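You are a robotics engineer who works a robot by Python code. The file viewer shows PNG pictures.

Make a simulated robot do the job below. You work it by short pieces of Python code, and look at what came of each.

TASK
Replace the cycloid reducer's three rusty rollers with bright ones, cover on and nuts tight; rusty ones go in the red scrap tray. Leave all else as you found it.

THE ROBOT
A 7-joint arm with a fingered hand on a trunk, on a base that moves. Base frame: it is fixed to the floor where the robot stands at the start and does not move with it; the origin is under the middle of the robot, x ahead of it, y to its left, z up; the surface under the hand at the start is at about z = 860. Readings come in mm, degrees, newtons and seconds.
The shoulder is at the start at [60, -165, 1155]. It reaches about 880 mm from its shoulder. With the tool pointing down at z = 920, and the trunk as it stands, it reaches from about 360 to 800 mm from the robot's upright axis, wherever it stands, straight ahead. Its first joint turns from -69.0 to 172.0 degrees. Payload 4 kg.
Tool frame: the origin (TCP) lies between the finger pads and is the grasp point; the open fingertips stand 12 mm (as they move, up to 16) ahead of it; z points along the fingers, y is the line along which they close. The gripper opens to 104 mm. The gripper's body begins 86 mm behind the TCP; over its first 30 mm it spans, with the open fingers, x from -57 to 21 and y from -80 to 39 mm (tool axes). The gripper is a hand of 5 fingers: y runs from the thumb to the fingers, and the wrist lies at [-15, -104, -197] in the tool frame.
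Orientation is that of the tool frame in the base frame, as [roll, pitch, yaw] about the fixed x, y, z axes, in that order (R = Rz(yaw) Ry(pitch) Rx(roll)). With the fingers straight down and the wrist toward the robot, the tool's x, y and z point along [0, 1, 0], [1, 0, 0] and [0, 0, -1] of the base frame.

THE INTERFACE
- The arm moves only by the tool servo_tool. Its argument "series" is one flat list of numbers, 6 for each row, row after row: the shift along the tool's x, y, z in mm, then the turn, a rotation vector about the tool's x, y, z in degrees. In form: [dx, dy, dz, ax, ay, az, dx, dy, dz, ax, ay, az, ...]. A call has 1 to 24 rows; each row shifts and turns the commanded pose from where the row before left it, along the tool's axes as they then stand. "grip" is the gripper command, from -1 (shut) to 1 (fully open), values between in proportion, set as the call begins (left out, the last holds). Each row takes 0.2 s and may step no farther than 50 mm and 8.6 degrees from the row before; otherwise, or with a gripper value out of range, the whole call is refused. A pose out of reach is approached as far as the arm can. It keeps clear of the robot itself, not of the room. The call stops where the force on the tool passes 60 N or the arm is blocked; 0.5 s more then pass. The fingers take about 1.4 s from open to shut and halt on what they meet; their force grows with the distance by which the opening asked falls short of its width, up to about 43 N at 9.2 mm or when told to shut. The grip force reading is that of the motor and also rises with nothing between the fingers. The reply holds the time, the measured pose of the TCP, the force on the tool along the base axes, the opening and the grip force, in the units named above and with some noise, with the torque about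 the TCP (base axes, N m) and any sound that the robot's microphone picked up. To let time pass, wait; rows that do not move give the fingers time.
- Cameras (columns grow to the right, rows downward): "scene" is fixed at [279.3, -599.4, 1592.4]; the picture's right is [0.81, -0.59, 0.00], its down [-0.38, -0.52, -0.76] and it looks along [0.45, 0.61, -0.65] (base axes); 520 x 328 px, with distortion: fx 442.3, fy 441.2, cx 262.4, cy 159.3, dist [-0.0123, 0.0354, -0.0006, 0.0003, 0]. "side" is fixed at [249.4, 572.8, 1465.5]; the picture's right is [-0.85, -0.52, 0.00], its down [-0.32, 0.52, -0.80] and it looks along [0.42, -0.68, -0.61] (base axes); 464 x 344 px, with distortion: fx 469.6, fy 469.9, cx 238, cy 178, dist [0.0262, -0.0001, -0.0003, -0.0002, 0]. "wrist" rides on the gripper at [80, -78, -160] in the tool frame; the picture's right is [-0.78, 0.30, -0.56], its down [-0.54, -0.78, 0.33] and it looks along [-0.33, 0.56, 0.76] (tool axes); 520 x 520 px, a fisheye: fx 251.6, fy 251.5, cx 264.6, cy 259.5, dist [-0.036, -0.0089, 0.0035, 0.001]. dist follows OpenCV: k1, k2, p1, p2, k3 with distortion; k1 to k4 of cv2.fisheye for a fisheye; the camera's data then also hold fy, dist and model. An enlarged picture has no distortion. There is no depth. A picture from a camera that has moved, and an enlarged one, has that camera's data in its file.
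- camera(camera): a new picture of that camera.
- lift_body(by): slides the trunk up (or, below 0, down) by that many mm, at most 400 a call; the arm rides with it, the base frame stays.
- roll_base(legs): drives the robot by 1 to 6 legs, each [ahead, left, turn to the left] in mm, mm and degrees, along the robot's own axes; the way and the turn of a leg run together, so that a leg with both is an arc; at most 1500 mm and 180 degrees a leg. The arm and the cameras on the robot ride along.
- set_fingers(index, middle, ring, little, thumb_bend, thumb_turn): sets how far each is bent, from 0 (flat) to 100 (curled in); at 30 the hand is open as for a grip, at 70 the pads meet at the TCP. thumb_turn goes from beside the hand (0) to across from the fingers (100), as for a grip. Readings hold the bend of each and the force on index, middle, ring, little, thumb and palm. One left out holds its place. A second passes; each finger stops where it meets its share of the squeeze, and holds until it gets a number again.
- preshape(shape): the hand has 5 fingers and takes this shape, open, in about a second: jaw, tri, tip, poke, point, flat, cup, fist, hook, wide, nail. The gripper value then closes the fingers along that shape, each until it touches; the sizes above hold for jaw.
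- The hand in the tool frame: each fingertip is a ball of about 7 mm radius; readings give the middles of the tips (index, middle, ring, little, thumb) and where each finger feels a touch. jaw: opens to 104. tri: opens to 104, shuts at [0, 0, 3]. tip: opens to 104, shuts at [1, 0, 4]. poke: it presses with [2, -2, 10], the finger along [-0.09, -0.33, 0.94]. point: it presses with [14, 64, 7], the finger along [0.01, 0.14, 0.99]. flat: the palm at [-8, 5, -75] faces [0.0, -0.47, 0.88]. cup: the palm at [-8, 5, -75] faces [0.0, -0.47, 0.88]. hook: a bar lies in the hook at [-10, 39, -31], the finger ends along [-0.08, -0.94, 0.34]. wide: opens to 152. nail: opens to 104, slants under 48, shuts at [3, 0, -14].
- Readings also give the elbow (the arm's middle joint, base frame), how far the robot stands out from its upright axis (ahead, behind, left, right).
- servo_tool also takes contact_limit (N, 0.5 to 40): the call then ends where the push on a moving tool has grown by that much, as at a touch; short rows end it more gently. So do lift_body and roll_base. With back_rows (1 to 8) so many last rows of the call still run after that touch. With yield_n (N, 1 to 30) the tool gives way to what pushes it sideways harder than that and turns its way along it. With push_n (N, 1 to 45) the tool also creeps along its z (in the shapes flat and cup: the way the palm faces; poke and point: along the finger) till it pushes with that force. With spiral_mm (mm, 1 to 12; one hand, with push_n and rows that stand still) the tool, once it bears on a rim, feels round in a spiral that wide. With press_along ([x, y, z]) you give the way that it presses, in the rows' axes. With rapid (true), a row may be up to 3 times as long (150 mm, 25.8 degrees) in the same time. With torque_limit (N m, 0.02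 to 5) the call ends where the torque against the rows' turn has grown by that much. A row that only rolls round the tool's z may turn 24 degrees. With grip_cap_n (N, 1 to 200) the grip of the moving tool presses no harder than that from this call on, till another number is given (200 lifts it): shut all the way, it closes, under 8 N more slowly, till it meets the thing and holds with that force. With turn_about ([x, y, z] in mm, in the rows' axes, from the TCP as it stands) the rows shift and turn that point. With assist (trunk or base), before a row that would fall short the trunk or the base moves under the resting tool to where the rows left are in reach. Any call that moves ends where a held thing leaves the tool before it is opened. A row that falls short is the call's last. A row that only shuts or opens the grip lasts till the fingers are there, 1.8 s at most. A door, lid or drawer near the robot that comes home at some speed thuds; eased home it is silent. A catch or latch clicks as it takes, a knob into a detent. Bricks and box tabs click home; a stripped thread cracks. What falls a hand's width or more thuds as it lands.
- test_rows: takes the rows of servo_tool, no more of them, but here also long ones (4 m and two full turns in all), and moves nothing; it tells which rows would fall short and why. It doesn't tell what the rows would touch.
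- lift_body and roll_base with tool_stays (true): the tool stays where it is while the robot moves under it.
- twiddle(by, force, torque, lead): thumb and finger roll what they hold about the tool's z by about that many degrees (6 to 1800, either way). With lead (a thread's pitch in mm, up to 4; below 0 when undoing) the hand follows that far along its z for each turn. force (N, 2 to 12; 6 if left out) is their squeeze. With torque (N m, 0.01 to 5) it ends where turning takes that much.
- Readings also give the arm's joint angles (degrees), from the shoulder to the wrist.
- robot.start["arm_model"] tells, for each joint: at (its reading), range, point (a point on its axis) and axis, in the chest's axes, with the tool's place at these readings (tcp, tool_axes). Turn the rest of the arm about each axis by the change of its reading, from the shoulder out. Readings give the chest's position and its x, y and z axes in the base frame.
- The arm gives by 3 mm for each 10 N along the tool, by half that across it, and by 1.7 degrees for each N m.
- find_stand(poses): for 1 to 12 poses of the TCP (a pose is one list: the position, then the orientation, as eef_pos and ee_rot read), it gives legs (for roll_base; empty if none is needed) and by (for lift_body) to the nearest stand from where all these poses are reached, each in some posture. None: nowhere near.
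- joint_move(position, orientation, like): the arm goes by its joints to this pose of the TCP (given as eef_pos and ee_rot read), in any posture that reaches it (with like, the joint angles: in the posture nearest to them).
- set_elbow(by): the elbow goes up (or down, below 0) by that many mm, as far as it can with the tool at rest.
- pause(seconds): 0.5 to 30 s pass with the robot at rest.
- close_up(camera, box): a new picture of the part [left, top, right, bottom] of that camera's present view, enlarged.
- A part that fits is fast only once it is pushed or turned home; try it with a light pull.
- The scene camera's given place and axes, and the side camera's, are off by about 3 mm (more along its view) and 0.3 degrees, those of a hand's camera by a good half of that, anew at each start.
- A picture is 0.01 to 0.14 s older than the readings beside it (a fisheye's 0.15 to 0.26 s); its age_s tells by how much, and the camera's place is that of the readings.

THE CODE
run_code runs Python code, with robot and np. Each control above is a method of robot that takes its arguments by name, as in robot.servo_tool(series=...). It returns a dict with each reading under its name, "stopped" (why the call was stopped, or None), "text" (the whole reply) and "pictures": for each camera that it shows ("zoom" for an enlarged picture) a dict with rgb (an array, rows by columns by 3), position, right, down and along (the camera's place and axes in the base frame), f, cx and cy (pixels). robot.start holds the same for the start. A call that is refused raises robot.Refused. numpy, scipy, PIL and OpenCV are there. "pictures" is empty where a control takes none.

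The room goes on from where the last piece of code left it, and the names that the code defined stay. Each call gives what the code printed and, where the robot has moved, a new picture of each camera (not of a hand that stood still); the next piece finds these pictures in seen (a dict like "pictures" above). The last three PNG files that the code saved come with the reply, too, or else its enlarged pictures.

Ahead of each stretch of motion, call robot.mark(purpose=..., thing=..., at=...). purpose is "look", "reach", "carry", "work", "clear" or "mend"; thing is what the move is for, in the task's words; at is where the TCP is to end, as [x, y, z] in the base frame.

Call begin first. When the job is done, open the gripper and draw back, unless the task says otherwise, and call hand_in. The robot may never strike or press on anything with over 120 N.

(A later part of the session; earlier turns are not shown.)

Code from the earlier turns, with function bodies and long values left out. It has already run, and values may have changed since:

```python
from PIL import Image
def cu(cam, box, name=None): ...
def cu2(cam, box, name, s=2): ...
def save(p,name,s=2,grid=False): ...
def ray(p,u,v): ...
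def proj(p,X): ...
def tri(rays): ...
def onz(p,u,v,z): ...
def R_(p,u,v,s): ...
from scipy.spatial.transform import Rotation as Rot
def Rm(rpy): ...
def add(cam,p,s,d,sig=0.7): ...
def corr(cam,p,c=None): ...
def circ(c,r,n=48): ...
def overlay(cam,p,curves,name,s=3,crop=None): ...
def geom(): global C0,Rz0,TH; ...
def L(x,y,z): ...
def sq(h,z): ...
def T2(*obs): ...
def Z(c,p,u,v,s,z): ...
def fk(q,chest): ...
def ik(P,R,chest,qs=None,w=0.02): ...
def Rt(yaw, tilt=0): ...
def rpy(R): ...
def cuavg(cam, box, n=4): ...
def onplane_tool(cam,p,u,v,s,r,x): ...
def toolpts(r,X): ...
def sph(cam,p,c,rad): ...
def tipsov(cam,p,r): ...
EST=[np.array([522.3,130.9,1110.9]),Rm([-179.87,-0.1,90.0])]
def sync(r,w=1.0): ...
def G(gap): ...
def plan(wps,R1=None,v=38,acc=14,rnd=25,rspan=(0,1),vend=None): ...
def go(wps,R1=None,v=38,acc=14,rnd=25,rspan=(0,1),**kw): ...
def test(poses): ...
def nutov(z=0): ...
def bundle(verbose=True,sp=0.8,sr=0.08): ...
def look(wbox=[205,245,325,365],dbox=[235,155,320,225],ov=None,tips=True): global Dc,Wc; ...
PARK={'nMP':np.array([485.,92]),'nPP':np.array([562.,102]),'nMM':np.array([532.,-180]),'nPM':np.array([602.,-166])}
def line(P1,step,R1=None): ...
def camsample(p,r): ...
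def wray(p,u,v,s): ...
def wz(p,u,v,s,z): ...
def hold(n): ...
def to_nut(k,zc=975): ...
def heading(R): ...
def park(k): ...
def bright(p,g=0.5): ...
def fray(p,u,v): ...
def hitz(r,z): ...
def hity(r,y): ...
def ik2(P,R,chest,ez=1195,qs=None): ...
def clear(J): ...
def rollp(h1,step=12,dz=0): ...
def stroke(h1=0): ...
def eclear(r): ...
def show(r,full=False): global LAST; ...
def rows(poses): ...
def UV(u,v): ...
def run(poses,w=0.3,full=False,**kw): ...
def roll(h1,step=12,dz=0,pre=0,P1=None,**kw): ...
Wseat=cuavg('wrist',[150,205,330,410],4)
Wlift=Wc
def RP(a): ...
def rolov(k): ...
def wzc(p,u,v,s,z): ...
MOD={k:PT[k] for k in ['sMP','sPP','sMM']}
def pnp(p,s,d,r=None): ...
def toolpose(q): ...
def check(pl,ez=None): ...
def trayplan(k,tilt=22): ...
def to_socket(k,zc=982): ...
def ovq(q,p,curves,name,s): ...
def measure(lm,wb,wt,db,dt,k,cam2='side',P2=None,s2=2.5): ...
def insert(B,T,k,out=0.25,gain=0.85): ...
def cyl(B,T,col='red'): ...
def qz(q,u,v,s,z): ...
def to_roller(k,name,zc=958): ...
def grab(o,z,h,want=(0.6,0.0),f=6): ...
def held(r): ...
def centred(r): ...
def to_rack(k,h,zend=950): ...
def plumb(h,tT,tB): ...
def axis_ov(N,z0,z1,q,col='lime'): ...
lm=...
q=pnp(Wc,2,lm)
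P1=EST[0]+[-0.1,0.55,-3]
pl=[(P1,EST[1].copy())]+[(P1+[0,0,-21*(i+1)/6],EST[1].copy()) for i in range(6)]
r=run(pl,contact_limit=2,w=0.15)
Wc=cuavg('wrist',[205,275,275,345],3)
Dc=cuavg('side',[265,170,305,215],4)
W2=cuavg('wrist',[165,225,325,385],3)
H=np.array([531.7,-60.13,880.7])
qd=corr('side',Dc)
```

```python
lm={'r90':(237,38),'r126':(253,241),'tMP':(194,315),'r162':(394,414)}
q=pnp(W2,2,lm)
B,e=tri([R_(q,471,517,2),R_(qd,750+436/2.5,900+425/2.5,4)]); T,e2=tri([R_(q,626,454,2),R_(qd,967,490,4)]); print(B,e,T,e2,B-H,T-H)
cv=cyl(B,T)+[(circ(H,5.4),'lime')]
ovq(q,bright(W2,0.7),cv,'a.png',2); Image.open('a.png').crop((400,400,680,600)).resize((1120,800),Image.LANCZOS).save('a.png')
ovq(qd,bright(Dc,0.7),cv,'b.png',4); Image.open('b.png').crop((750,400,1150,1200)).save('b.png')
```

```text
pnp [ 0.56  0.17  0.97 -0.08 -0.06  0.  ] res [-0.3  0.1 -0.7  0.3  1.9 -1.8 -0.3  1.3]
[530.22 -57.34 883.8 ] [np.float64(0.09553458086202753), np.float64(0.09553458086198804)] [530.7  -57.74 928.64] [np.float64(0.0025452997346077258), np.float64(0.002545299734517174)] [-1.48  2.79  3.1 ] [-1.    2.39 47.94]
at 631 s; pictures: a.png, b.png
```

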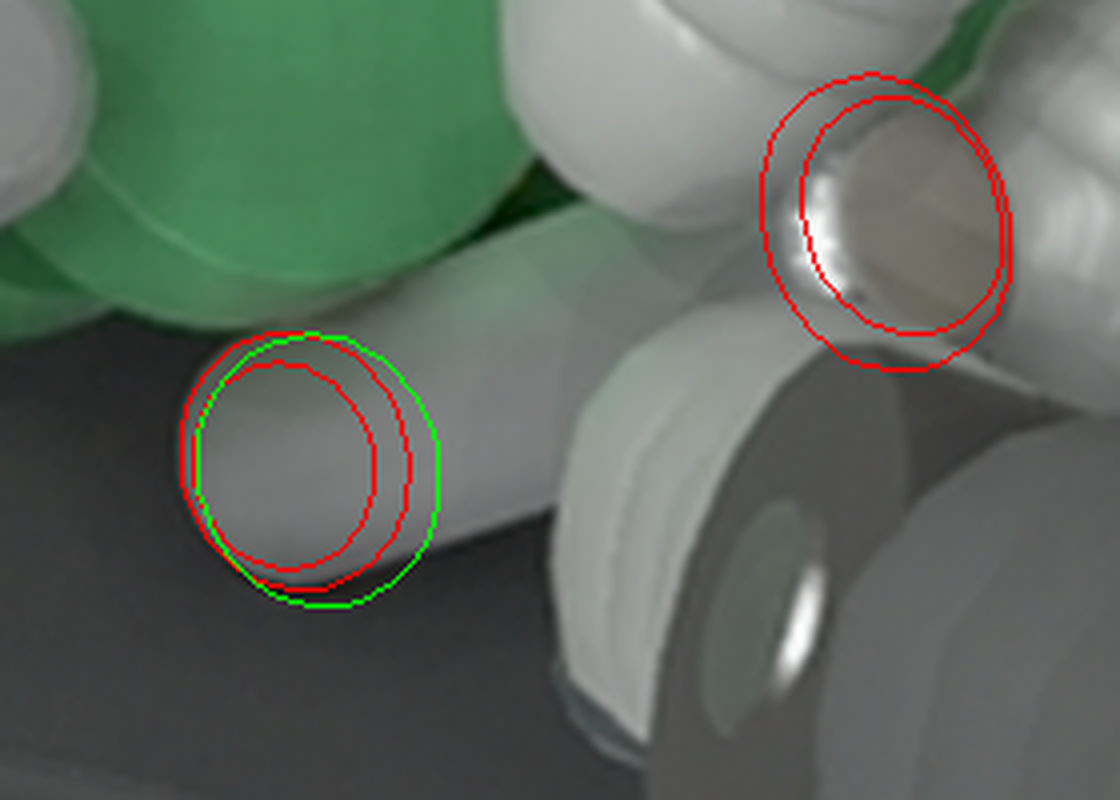

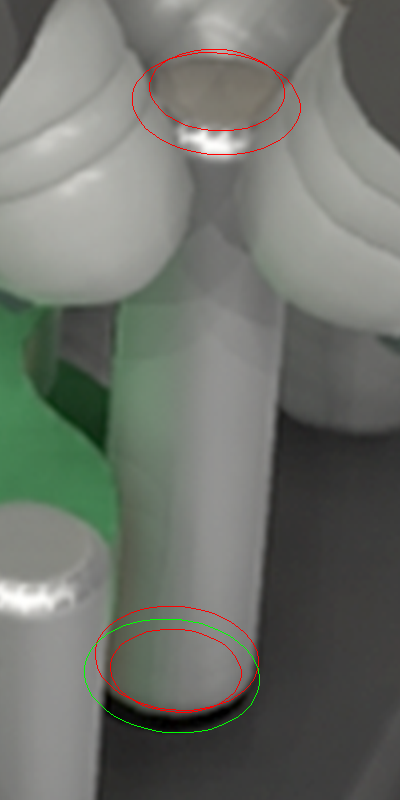

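```python
print(toolpose(q)[0],EST[0])
W3=cuavg('wrist',[120,165,310,355],8); save(bright(W3,0.8),'a.png',2.5)
Sc=cuavg('scene',[175,190,245,245],4); qs=corr('scene',Sc); ovq(qs,bright(Sc,0.7),cyl(B,T)+[(circ(H,5.4),'lime')],'c.png',2)
print(toolpose(corr('wrist',W3))[0])
```

```text
[529.47 -60.25 924.74] [530.09 -59.7  926.39]
[529.49 -59.62 924.8 ]
at 631 s; pictures: a.png, c.png
```

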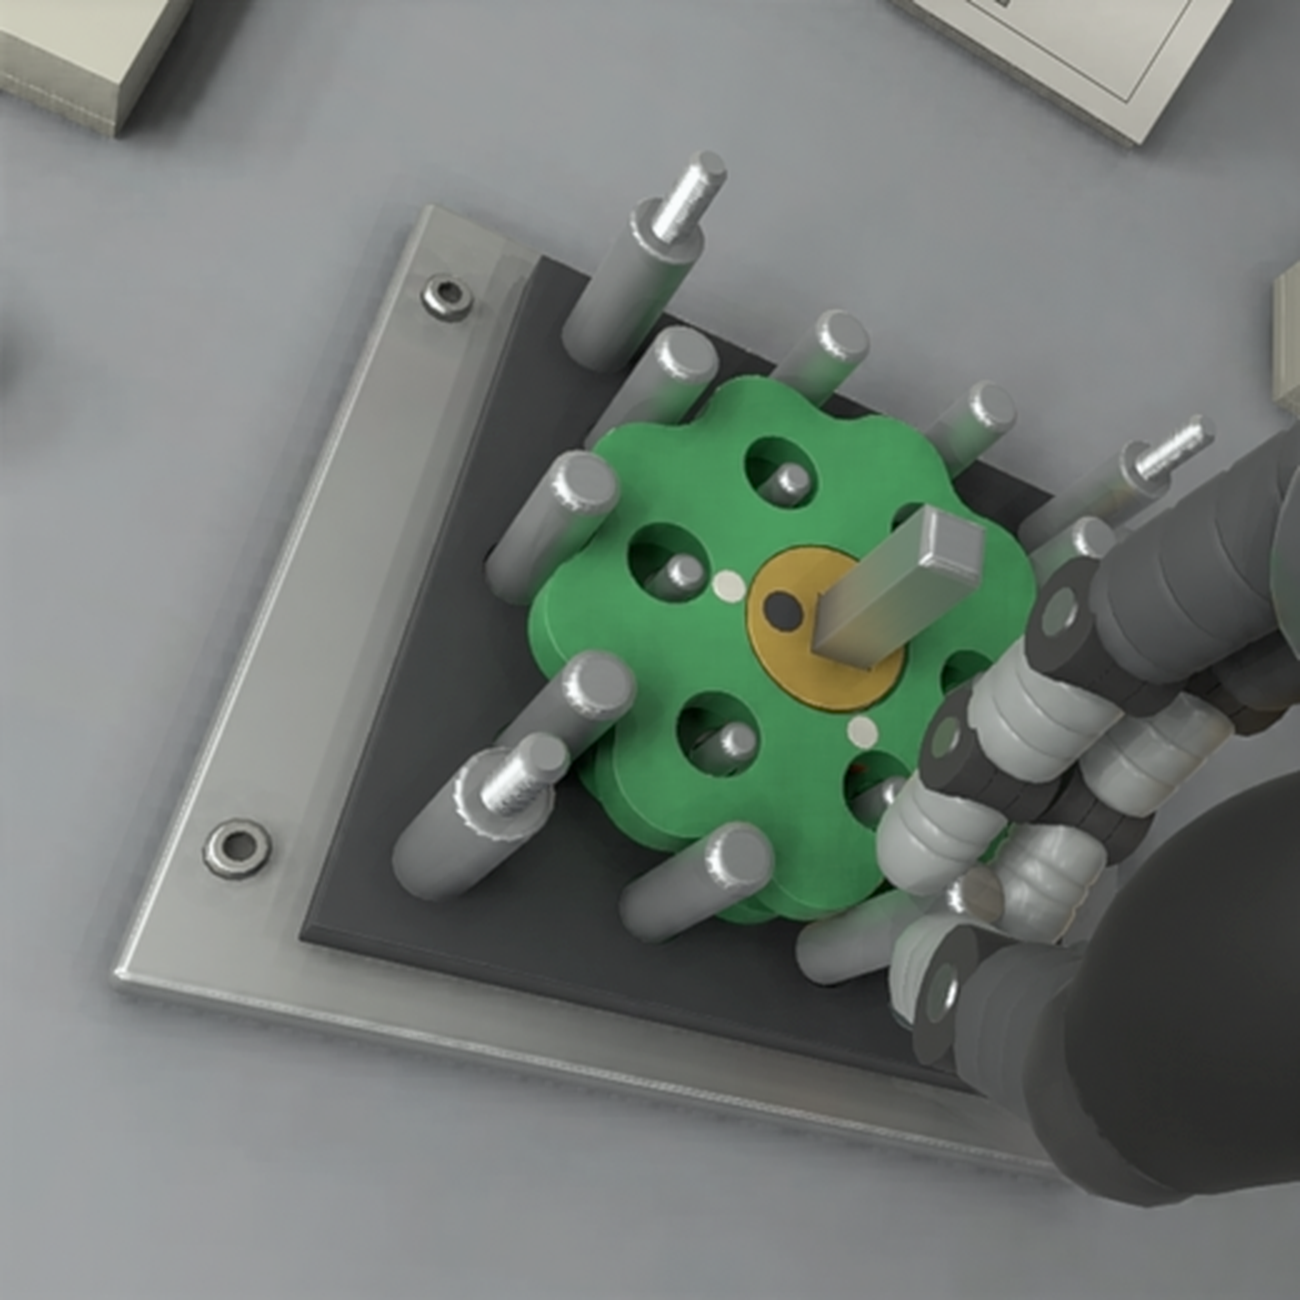

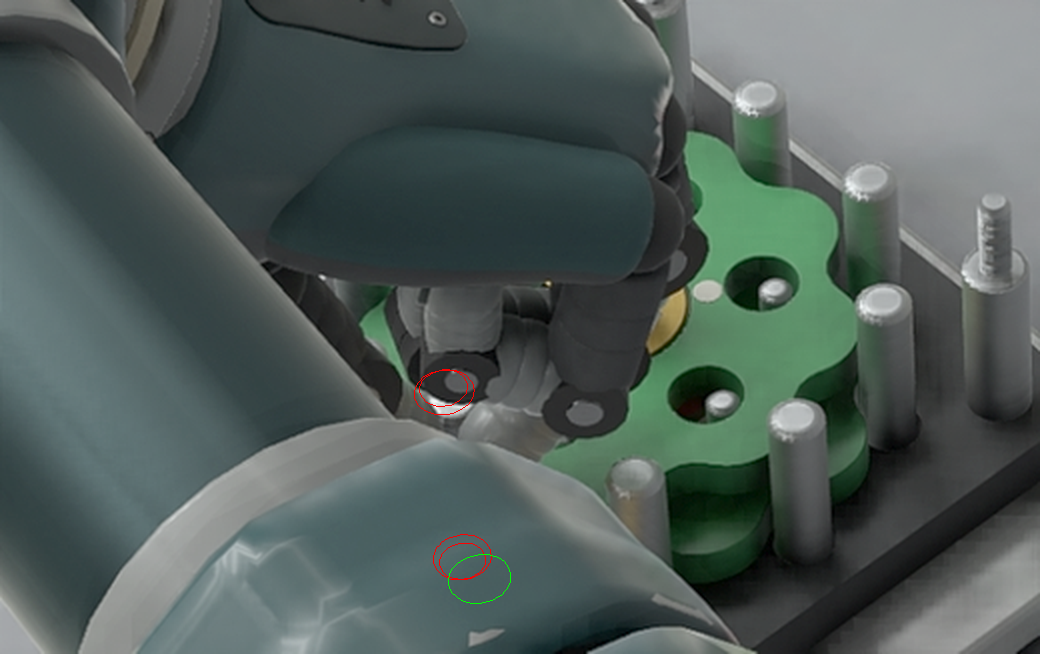

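```python
lm={'sMP':(238,846),'sPP':(448,294),'tPP':(709,165),'r54':(690,350),'r18':(845,331),'r-18':(996,402),'r90':(588,479),'r126':(603,680),'tMP':(544,756),'r162':(744,852),'tPM':(1203,429)}
q3=pnp(W3,2.5,lm); Pm,Rq=toolpose(q3); print(Pm)
for z in (881,882,883):
    print(z,qz(q3,824,955,2.5,z)-H,qz(qd,750+436/2.5,900+425/2.5,4,z)-H)
for z in (925,926,927):
    print(z,qz(q3,977,893,2.5,z)-H,qz(qd,967,490,4,z)-H,qz(qs,451,405,2,z)-H)
S2=cuavg('scene',[195,215,235,240],6); q4=corr('scene',S2); ovq(q4,bright(S2,0.7),[(circ(H+[0,0,45],4),'lime')],'c.png',2)
ovq(q3,bright(W3,0.7),[(circ(H,5.4),'lime'),(circ(MOD['r162']*[1,1,0]+[0,0,880.7],5),'yellow'),(circ(MOD['r162'],4),'yellow')],'a.png',2.5); Image.open('a.png').crop((600,800,1020,1020)).resize((1260,660),Image.LANCZOS).save('a.png')
```

```text
pnp [ 0.97  0.07 -1.05 -0.04  0.08  0.14] res [ 0.2 -0.8  0.7 -0.3  1.  -1.6 -0.8  0.7  0.   0.5 -0.6  1.7 -1.1  0.8 -0.9  0.9  1.6 -1.9 -1.   1.2  1.5 -2. ]
[528.77 -60.   926.76]
881 [-0.32  0.74  0.3 ] [-0.03 -0.24  0.3 ]
882 [-0.67  1.16  1.3 ] [-0.51  0.84  1.3 ]
883 [-1.02  1.57  2.3 ] [-0.99  1.92  2.3 ]
925 [ 0.76 -0.38 44.3 ] [ 0.91 -1.88 44.3 ] [-0.53  1.42 44.3 ]
926 [ 0.31  0.16 45.3 ] [ 0.39 -0.71 45.3 ] [-0.91  0.61 45.3 ]
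927 [-0.14  0.69 46.3 ] [-0.13  0.47 46.3 ] [-1.28 -0.2  46.3 ]
at 631 s; pictures: c.png, a.png
```

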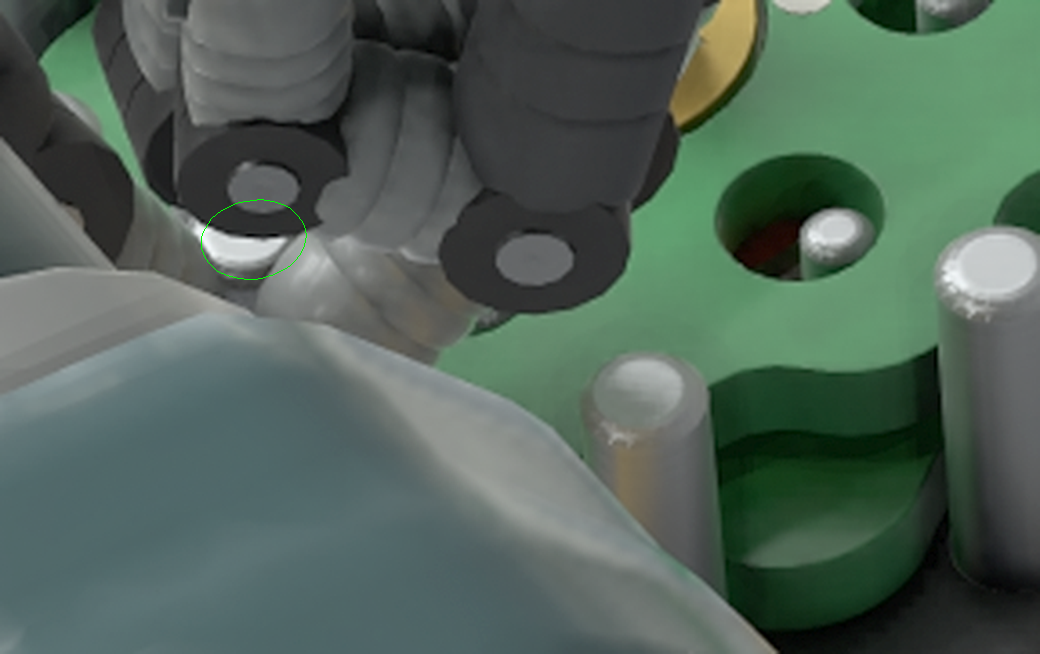

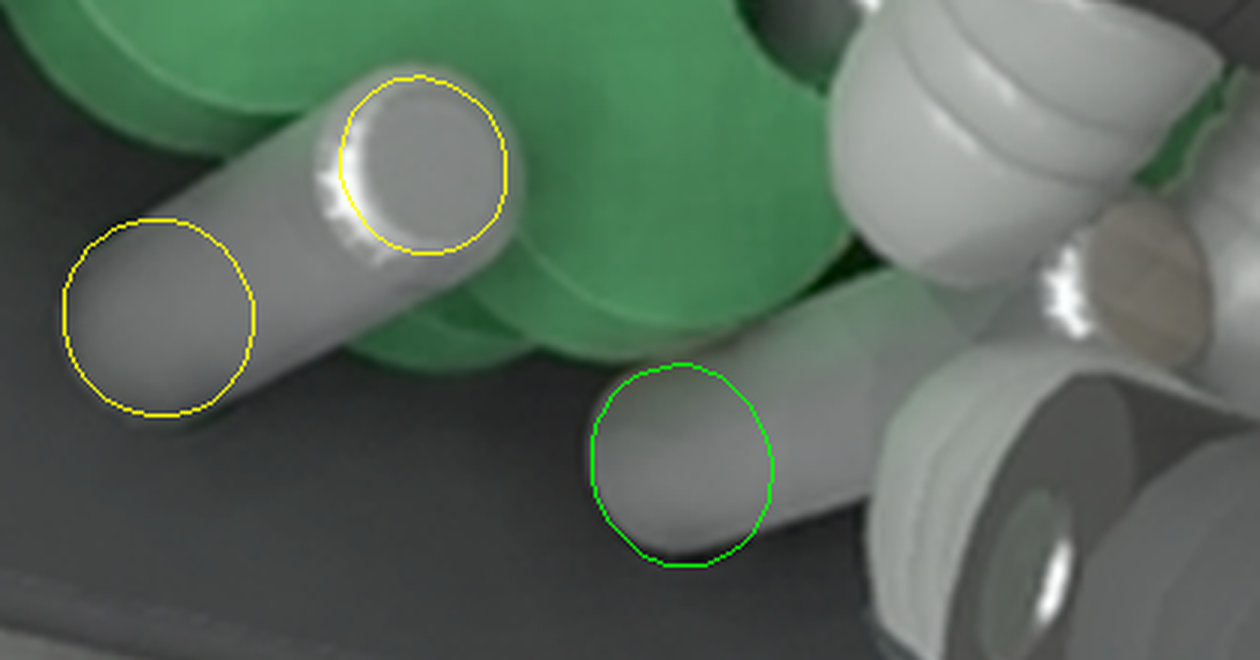

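```python
B=H+[-0.9,1.55,2.2]; T=H+[-0.4,0.35,46.2]
a=(T-B)/np.linalg.norm(T-B); dR=Rot.from_rotvec(0.7*np.cross(a,[0,0,1])).as_matrix()
Bt=H+[-0.1,0.1,2.0]; d=Bt+dR@(T-B)-T; P1=EST[0]+d; R1=dR@EST[1]; print(d)
pl=line(P1,0.6,R1)+[(P1+[0,0,-z],R1) for z in (0.7,1.5,2.5,3.5,5,7,9,11.3)]
r=run(pl,contact_limit=1.8,w=0.15); print(r['fingertips'],r.get('touch'),r['finger forces'])
Wc=cuavg('wrist',[165,225,325,385],3); save(bright(Wc,0.8),'a.png',2)
Dc=cuavg('side',[230,160,318,232],4); qd=corr('side',Dc); ovq(qd,Dc,axis_ov(H[:2],880.7,913.7,qd),'b.png',2.5)
```

```text
[ 0.45 -0.61 -0.18]
t 633.2 pos [532.2, -60.3, 921.5] rot [178.9, 0.4, 83.9] F [-0.8, -0.6, -0.4] T [0.0, 0.01, 0.02] gap 2.0 ff 4.6 3.7 clr 144 stop stopped in row 8: the force on the tool changed by as much as was asked; the commanded pose now lies on the row's line, as far along as the tool got []
    err [1.66 0.01 6.6 ] [ 0.16  0.3  -0.06]
[[9.0, 7.0, 3.8], [-9.0, 7.3, 3.3], [-25.4, -4.2, -63.5], [-36.6, -6.5, -69.3], [-1.0, -7.3, 2.6]] [[4.1, 4.3, 4.0], [-3.8, 3.9, 5.8], None, None, [-0.4, -2.3, 3.5]] [4.6, 6.1, 0.1, 0.0, 3.7, 0.0]
at 633 s; pictures: scene, wrist, side, a.png, b.png
```

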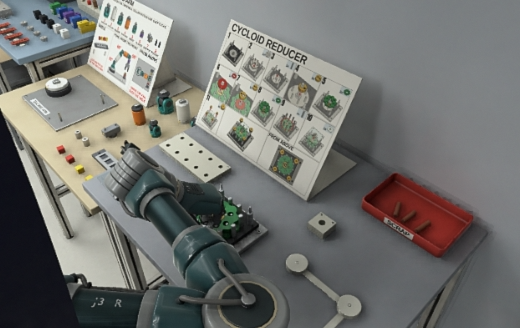

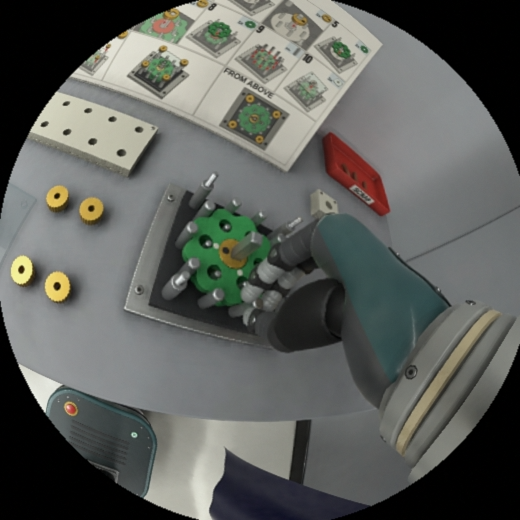

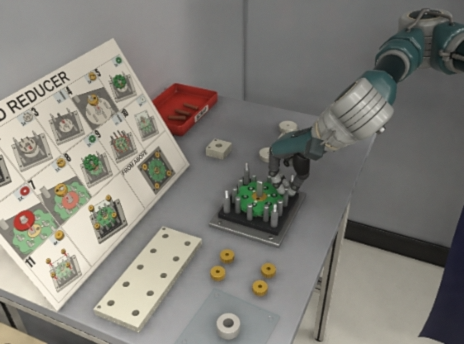

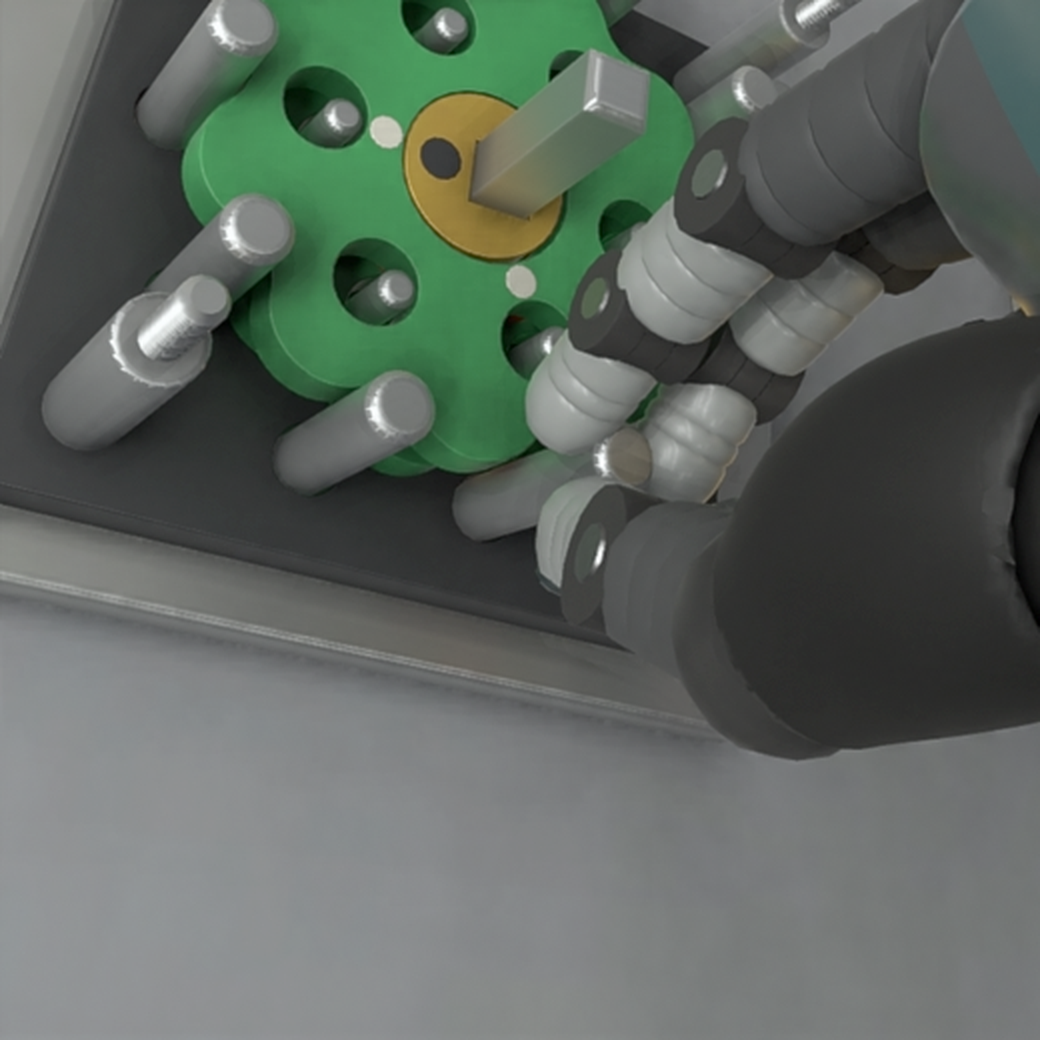

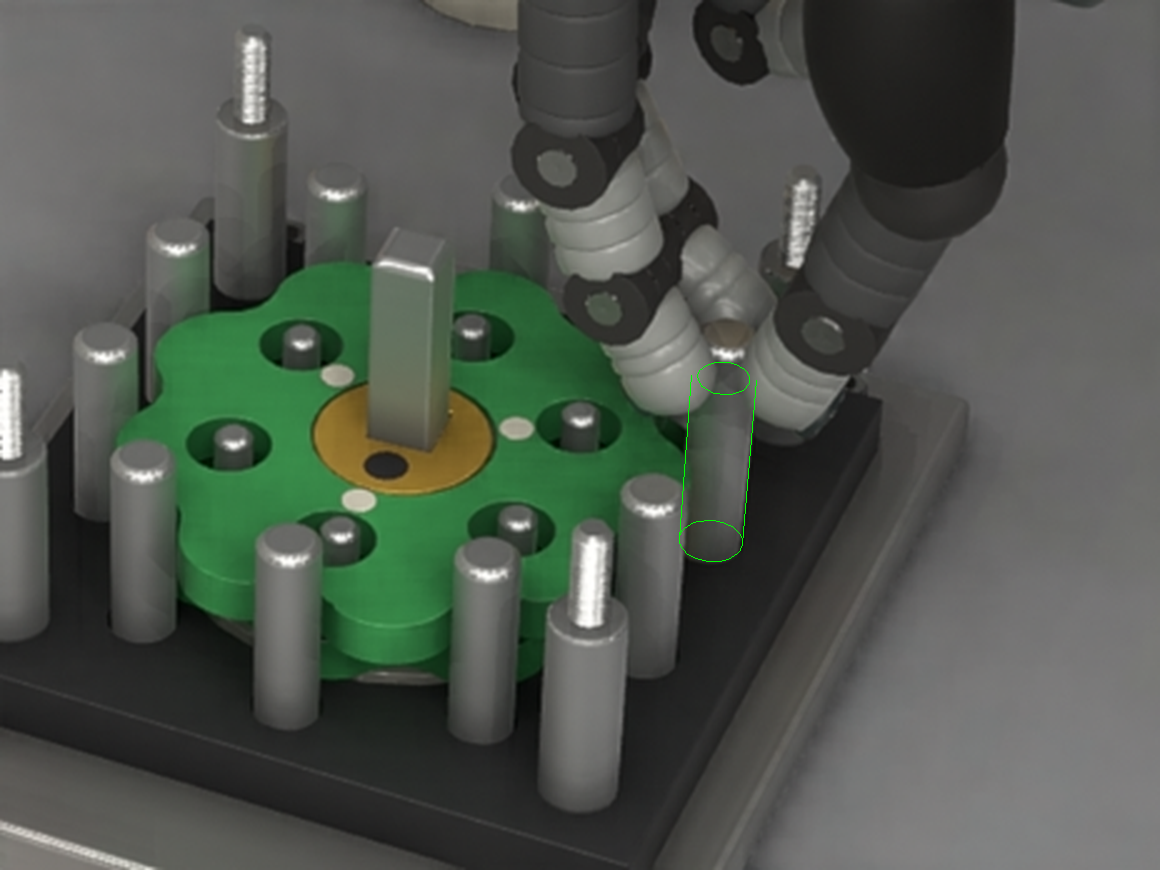

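```python
P1=EST[0].copy()
pl=[(P1+[0,0,-z],EST[1].copy()) for z in (1,2,3.5,5,6.8)]
r=run(pl,contact_limit=2.5,w=0.3); print(r['fingertips'],r.get('touch'),r['finger forces'])
Wc=cuavg('wrist',[165,225,325,385],3); save(bright(Wc,0.8),'a.png',2)
Dc=cuavg('side',[230,160,318,232],4); qd=corr('side',Dc); ovq(qd,Dc,axis_ov(H[:2],880.7,913.7,qd),'b.png',2.5)
```

```text
t 634.5 pos [530.9, -60.4, 915.9] rot [178.9, 0.4, 83.9] F [0.2, 0.0, -0.7] T [-0.03, -0.02, 0.0] gap 2.0 ff 4.5 3.6 clr 143 stop None []
    err [-1.3 -0.1  1.2] [ 0.  0. -0.]
[[9.0, 7.0, 3.8], [-9.0, 7.3, 3.3], [-25.4, -4.2, -63.5], [-36.6, -6.5, -69.3], [-1.6, -8.1, 2.9]] [[3.4, 5.2, 4.7], [-4.1, 4.3, 4.9], None, None, [-1.5, -1.8, 2.7]] [4.5, 5.7, 0.0, 0.1, 3.6, 0.0]
at 634 s; pictures: scene, wrist, side, a.png, b.png
```

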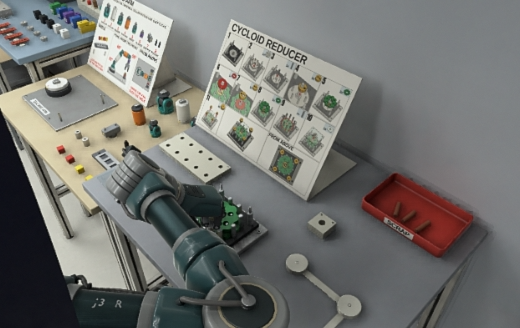

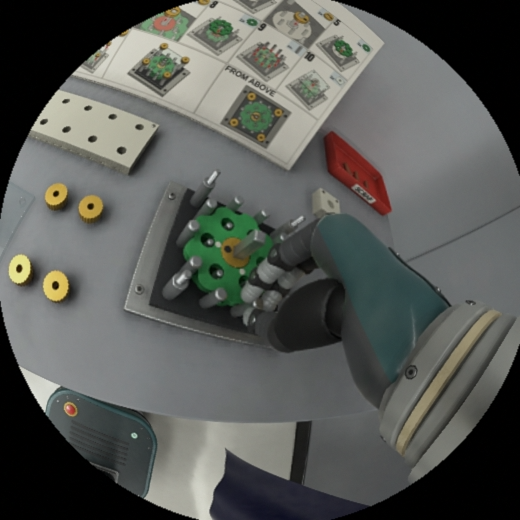

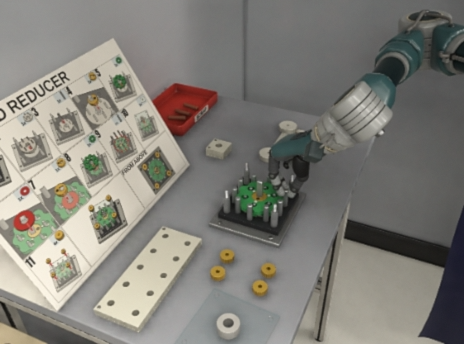

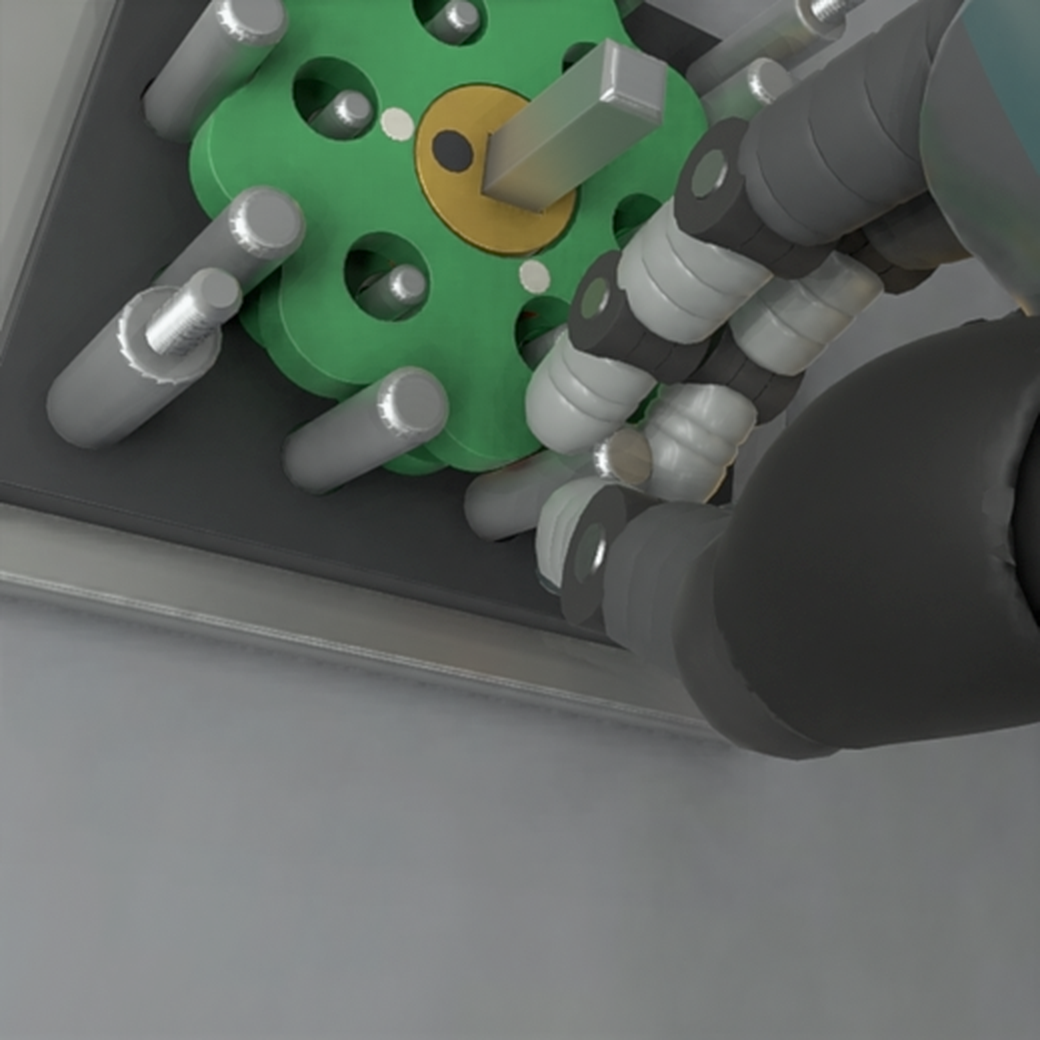

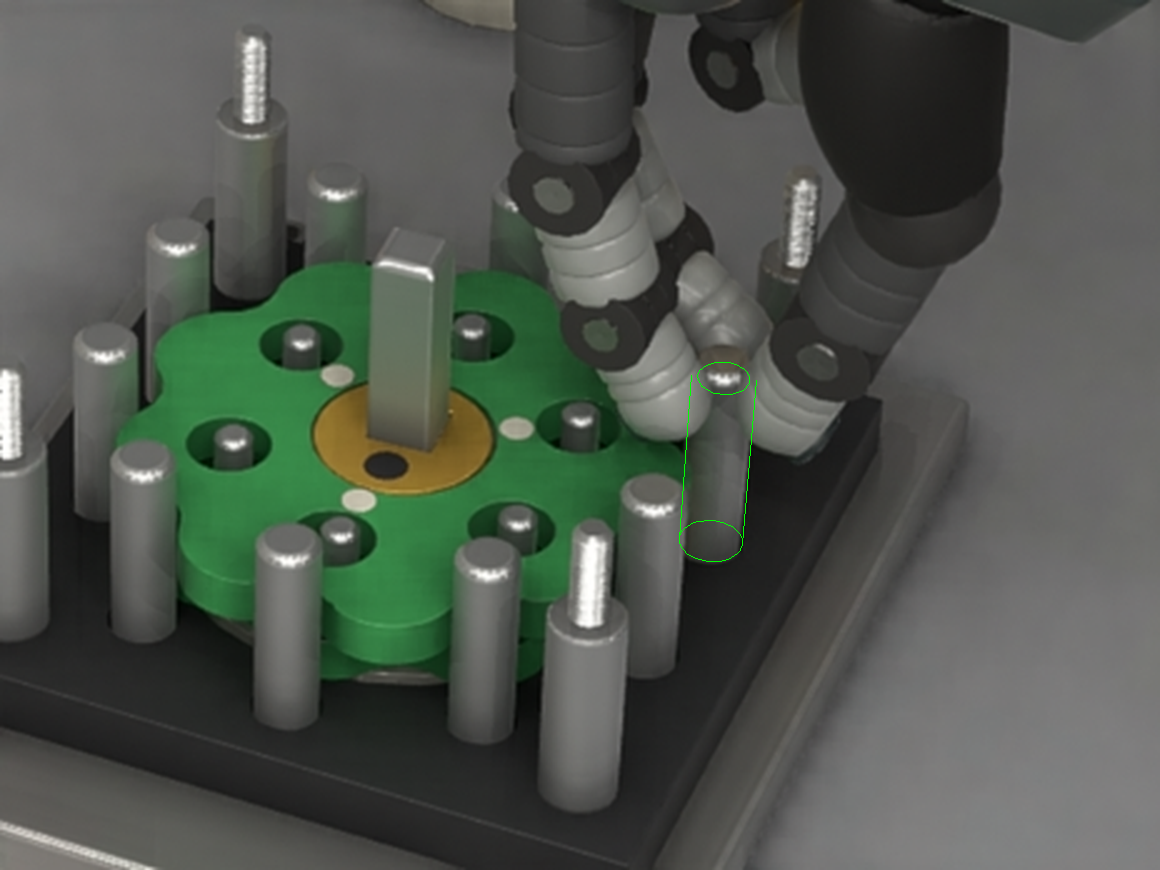

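```python
P=EST[0].copy(); K=PARK['cover']; R=Rt(15.2)
pl=plan([[P[0],P[1],968],[K[0],K[1],968],[K[0],K[1],905]],R,v=36,acc=9,rnd=[16,45],rspan=(0.2,0.8)); check(pl)
robot.mark(purpose='clear',thing='bright roller in its socket',at=[float(x) for x in P])
r=run(hold(3),grip=G(13),w=0.15); print(r['fingertips'],r['finger forces'])
if not r['stopped'] and max(r['finger forces'])<1.5:
    robot.mark(purpose='reach',thing='cover',at=[float(K[0]),float(K[1]),878.7])
    r=run(pl)
    r=show(robot.preshape(shape='tip'))
D11=cuavg('side',[215,160,303,232],6); qd=corr('side',D11)
ovq(qd,D11,[(circ(MOD[k],4),'lime') for k in MOD if k[0]=='r']+[(circ(MOD['shaft']+[0,0,0.9],5),'red')],'b.png',2.5)
S11=cuavg('scene',[175,177,262,260],6); qs=corr('scene',S11)
ovq(qs,S11,[(circ(MOD[k],4),'lime') for k in MOD if k[0]=='r']+[(circ(MOD['shaft']+[0,0,0.9],5),'red')],'c.png',2.5)
Wc=cuavg('wrist',[150,205,330,410],3); save(Wc,'a.png',2)
```

```text
15 rows; clearance [141, 143, 194, 240, 276, 293, 293, 293, 293] max err 0.0 [  83.   -3.  -95.  108. -135.   92.  -84.]
t 636.1 pos [530.8, -60.3, 916.1] rot [178.9, 0.4, 83.9] F [1.3, -0.3, 0.1] T [0.0, 0.03, 0.03] gap 14.0 ff 0.0 0.0 clr 143 stop None []
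    err [-1.01  0.03  1.04] [ 0.  0. -0.]
[[9.4, 12.9, 4.0], [-9.0, 12.9, 2.4], [-25.1, -7.1, -55.7], [-36.2, -8.3, -62.2], [0.4, -15.3, 2.8]] [0.0, 0.0, 0.0, 0.0, 0.0, 0.1]
t 639.6 pos [482.2, 220.4, 905.7] rot [179.9, 0.0, 105.1] F [-0.4, -0.3, 0.5] T [-0.02, 0.01, 0.01] gap 14.0 ff 0.0 0.0 clr 296 stop None []
    err [-1.42  0.8   0.7 ] [ 0.03 -0.1  -0.1 ]
t 640.5 pos [482.4, 220.8, 905.4] rot [179.9, 0.0, 105.1] F [-0.4, -0.1, -0.5] T [0.01, -0.02, -0.01] gap 97.5 ff 0.0 0.0 clr 296 stop None []
at 641 s; pictures: scene, wrist, side, b.png, c.png, a.png
```

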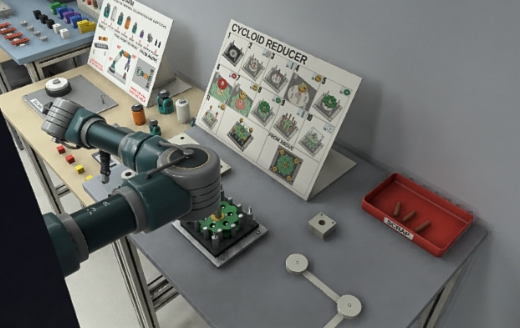

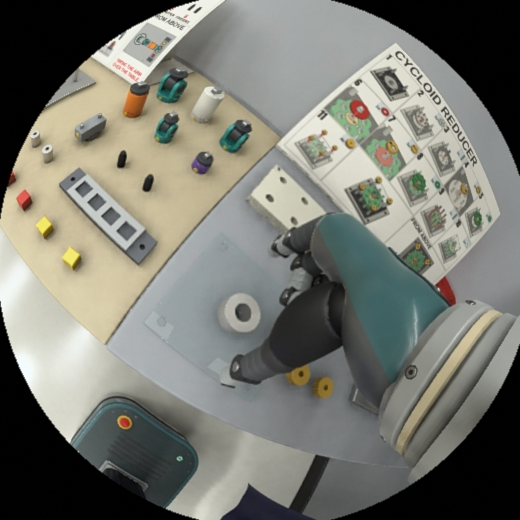

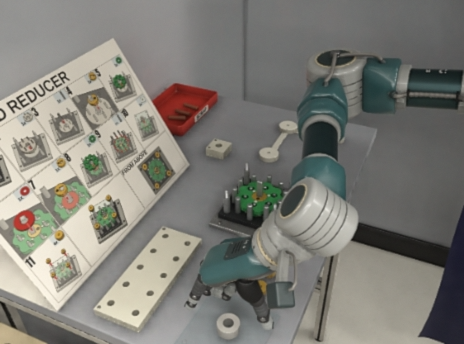

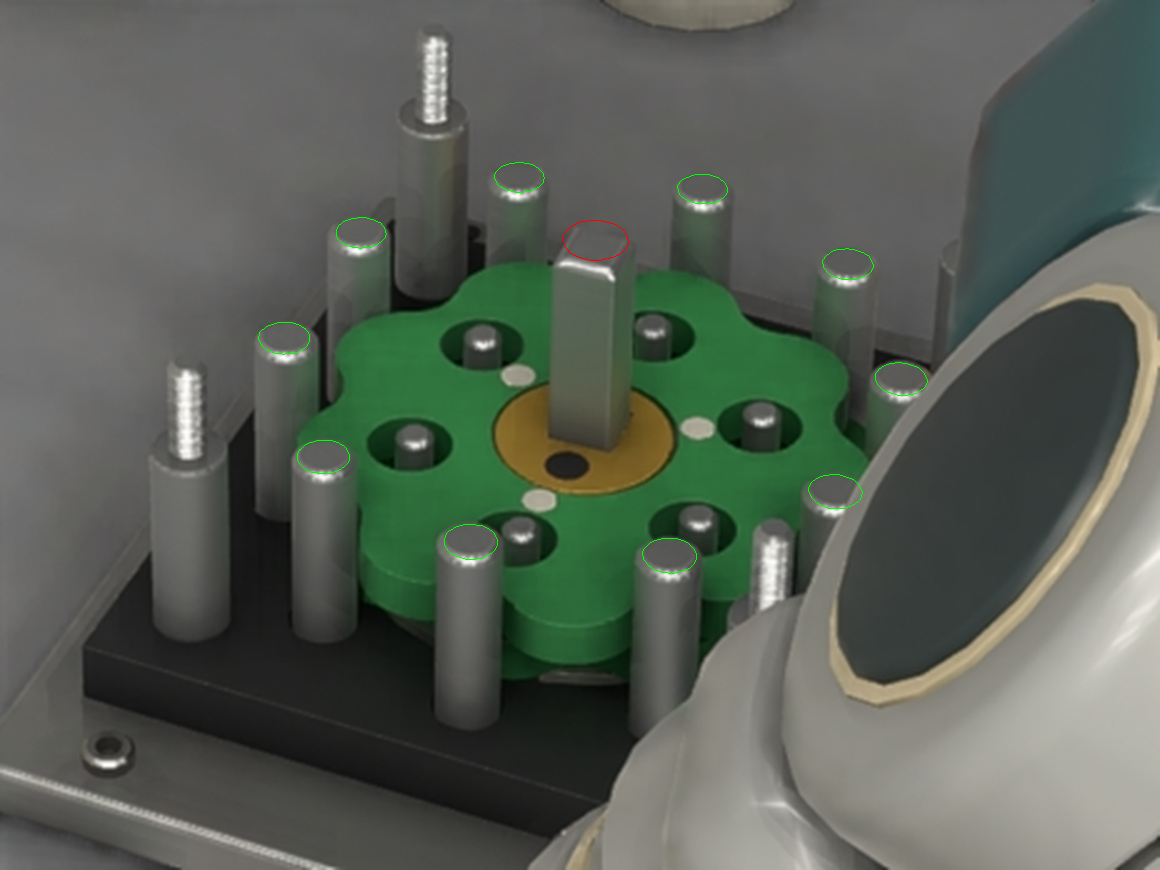

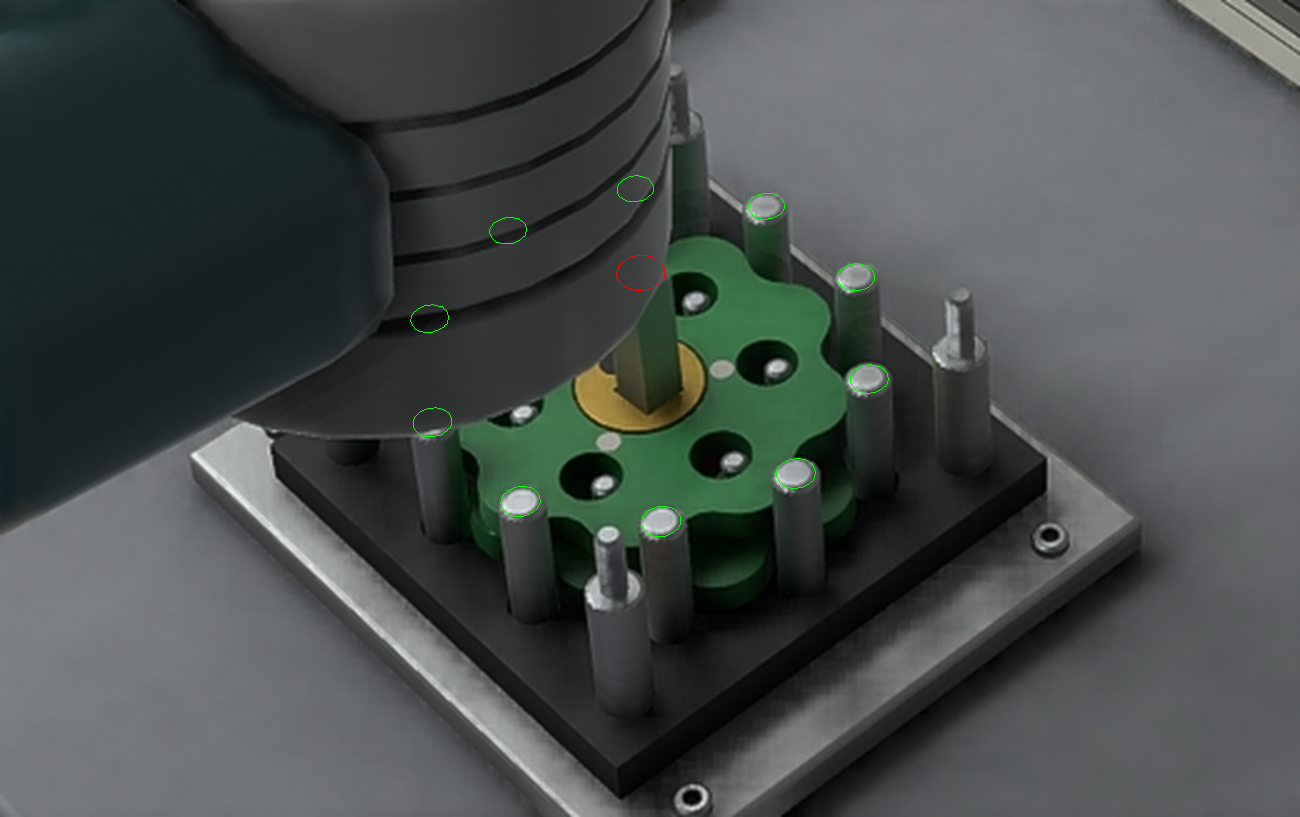

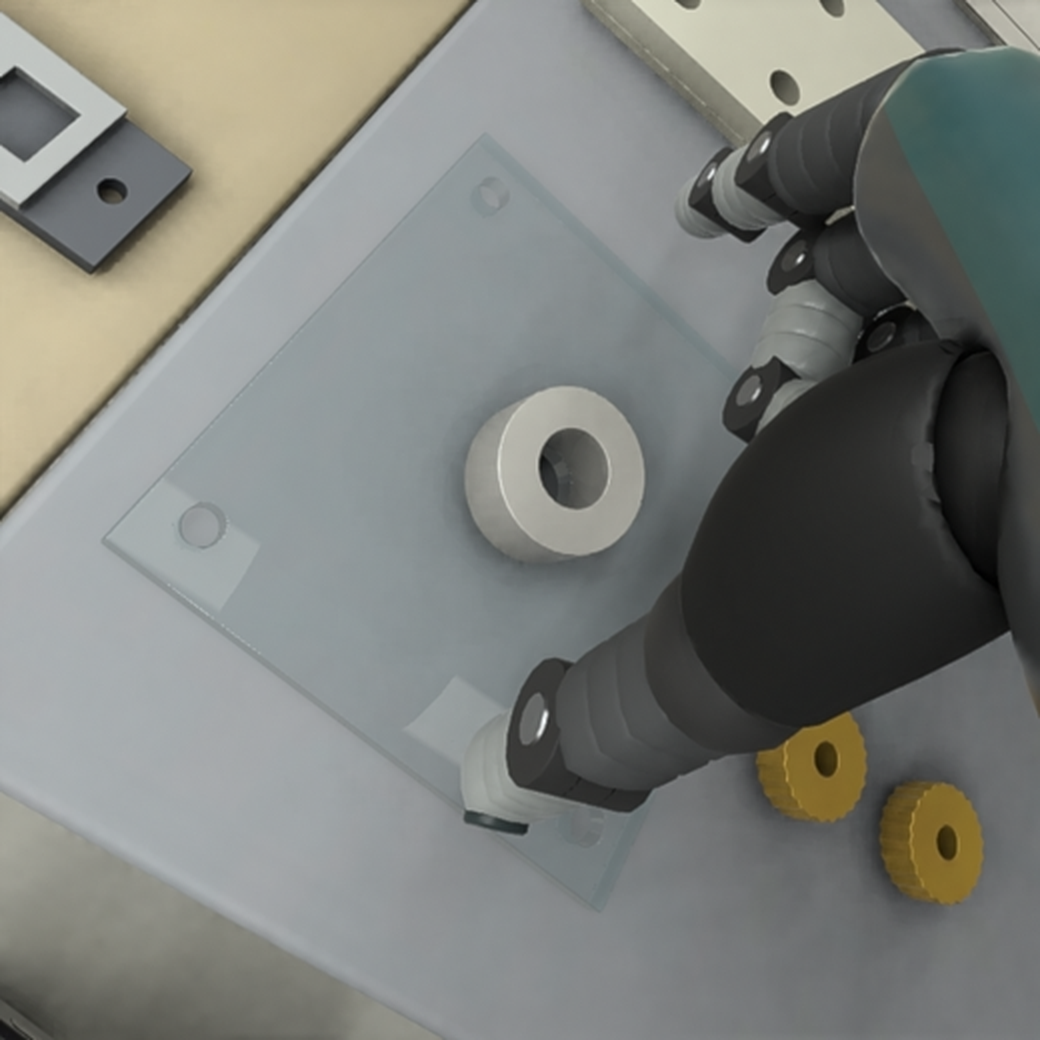

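```python
print(EST[0]); o=wzc(Wc,574,468,2,EST[0][2]-881.9); print('now',o)
o0=wzc(Wlift,641,441,2,-3.2); print('ref',o0)
zc=EST[0][2]-881.9+16.3
hs=[wzc(Wc,*p,2,zc) for p in [(491,194),(202,524),(583,826)]]; print(hs)
h0=[wzc(Wlift,*p,2,13.1) for p in [(538,143),(228,503),(655,835)]]; print(h0)
for h in (hs,h0): print(np.degrees(np.arctan2(*(h[0]-h[1])[:2])),np.degrees(np.arctan2(*(h[2]-h[1])[:2])),np.linalg.norm(h[0]-h[1]),np.linalg.norm(h[2]-h[1]),(h[0]+h[2])/2)
save(Wlift,'b.png',2); save(Wseat,'c.png',2)
```

```text
[483.19 219.84 905.21]
now [-0.22 -0.69 23.31]
ref [ 0.8  -0.73 -3.2 ]
[array([37.01, 53.91, 39.61]), array([ 55.54, -37.42,  39.61]), array([-36.38, -56.98,  39.61])]
[array([38.75, 53.86, 13.1 ]), array([ 56.91, -38.19,  13.1 ]), array([-35.44, -56.38,  13.1 ])]
-11.474308706256219 -102.01205930757 93.19317680174002 93.98684745062143 [ 0.31 -1.53 39.61]
-11.160144045015878 -101.14663267643192 93.81774118875128 94.12479296418242 [ 1.65 -1.26 13.1 ]
at 641 s; pictures: b.png, c.png
```

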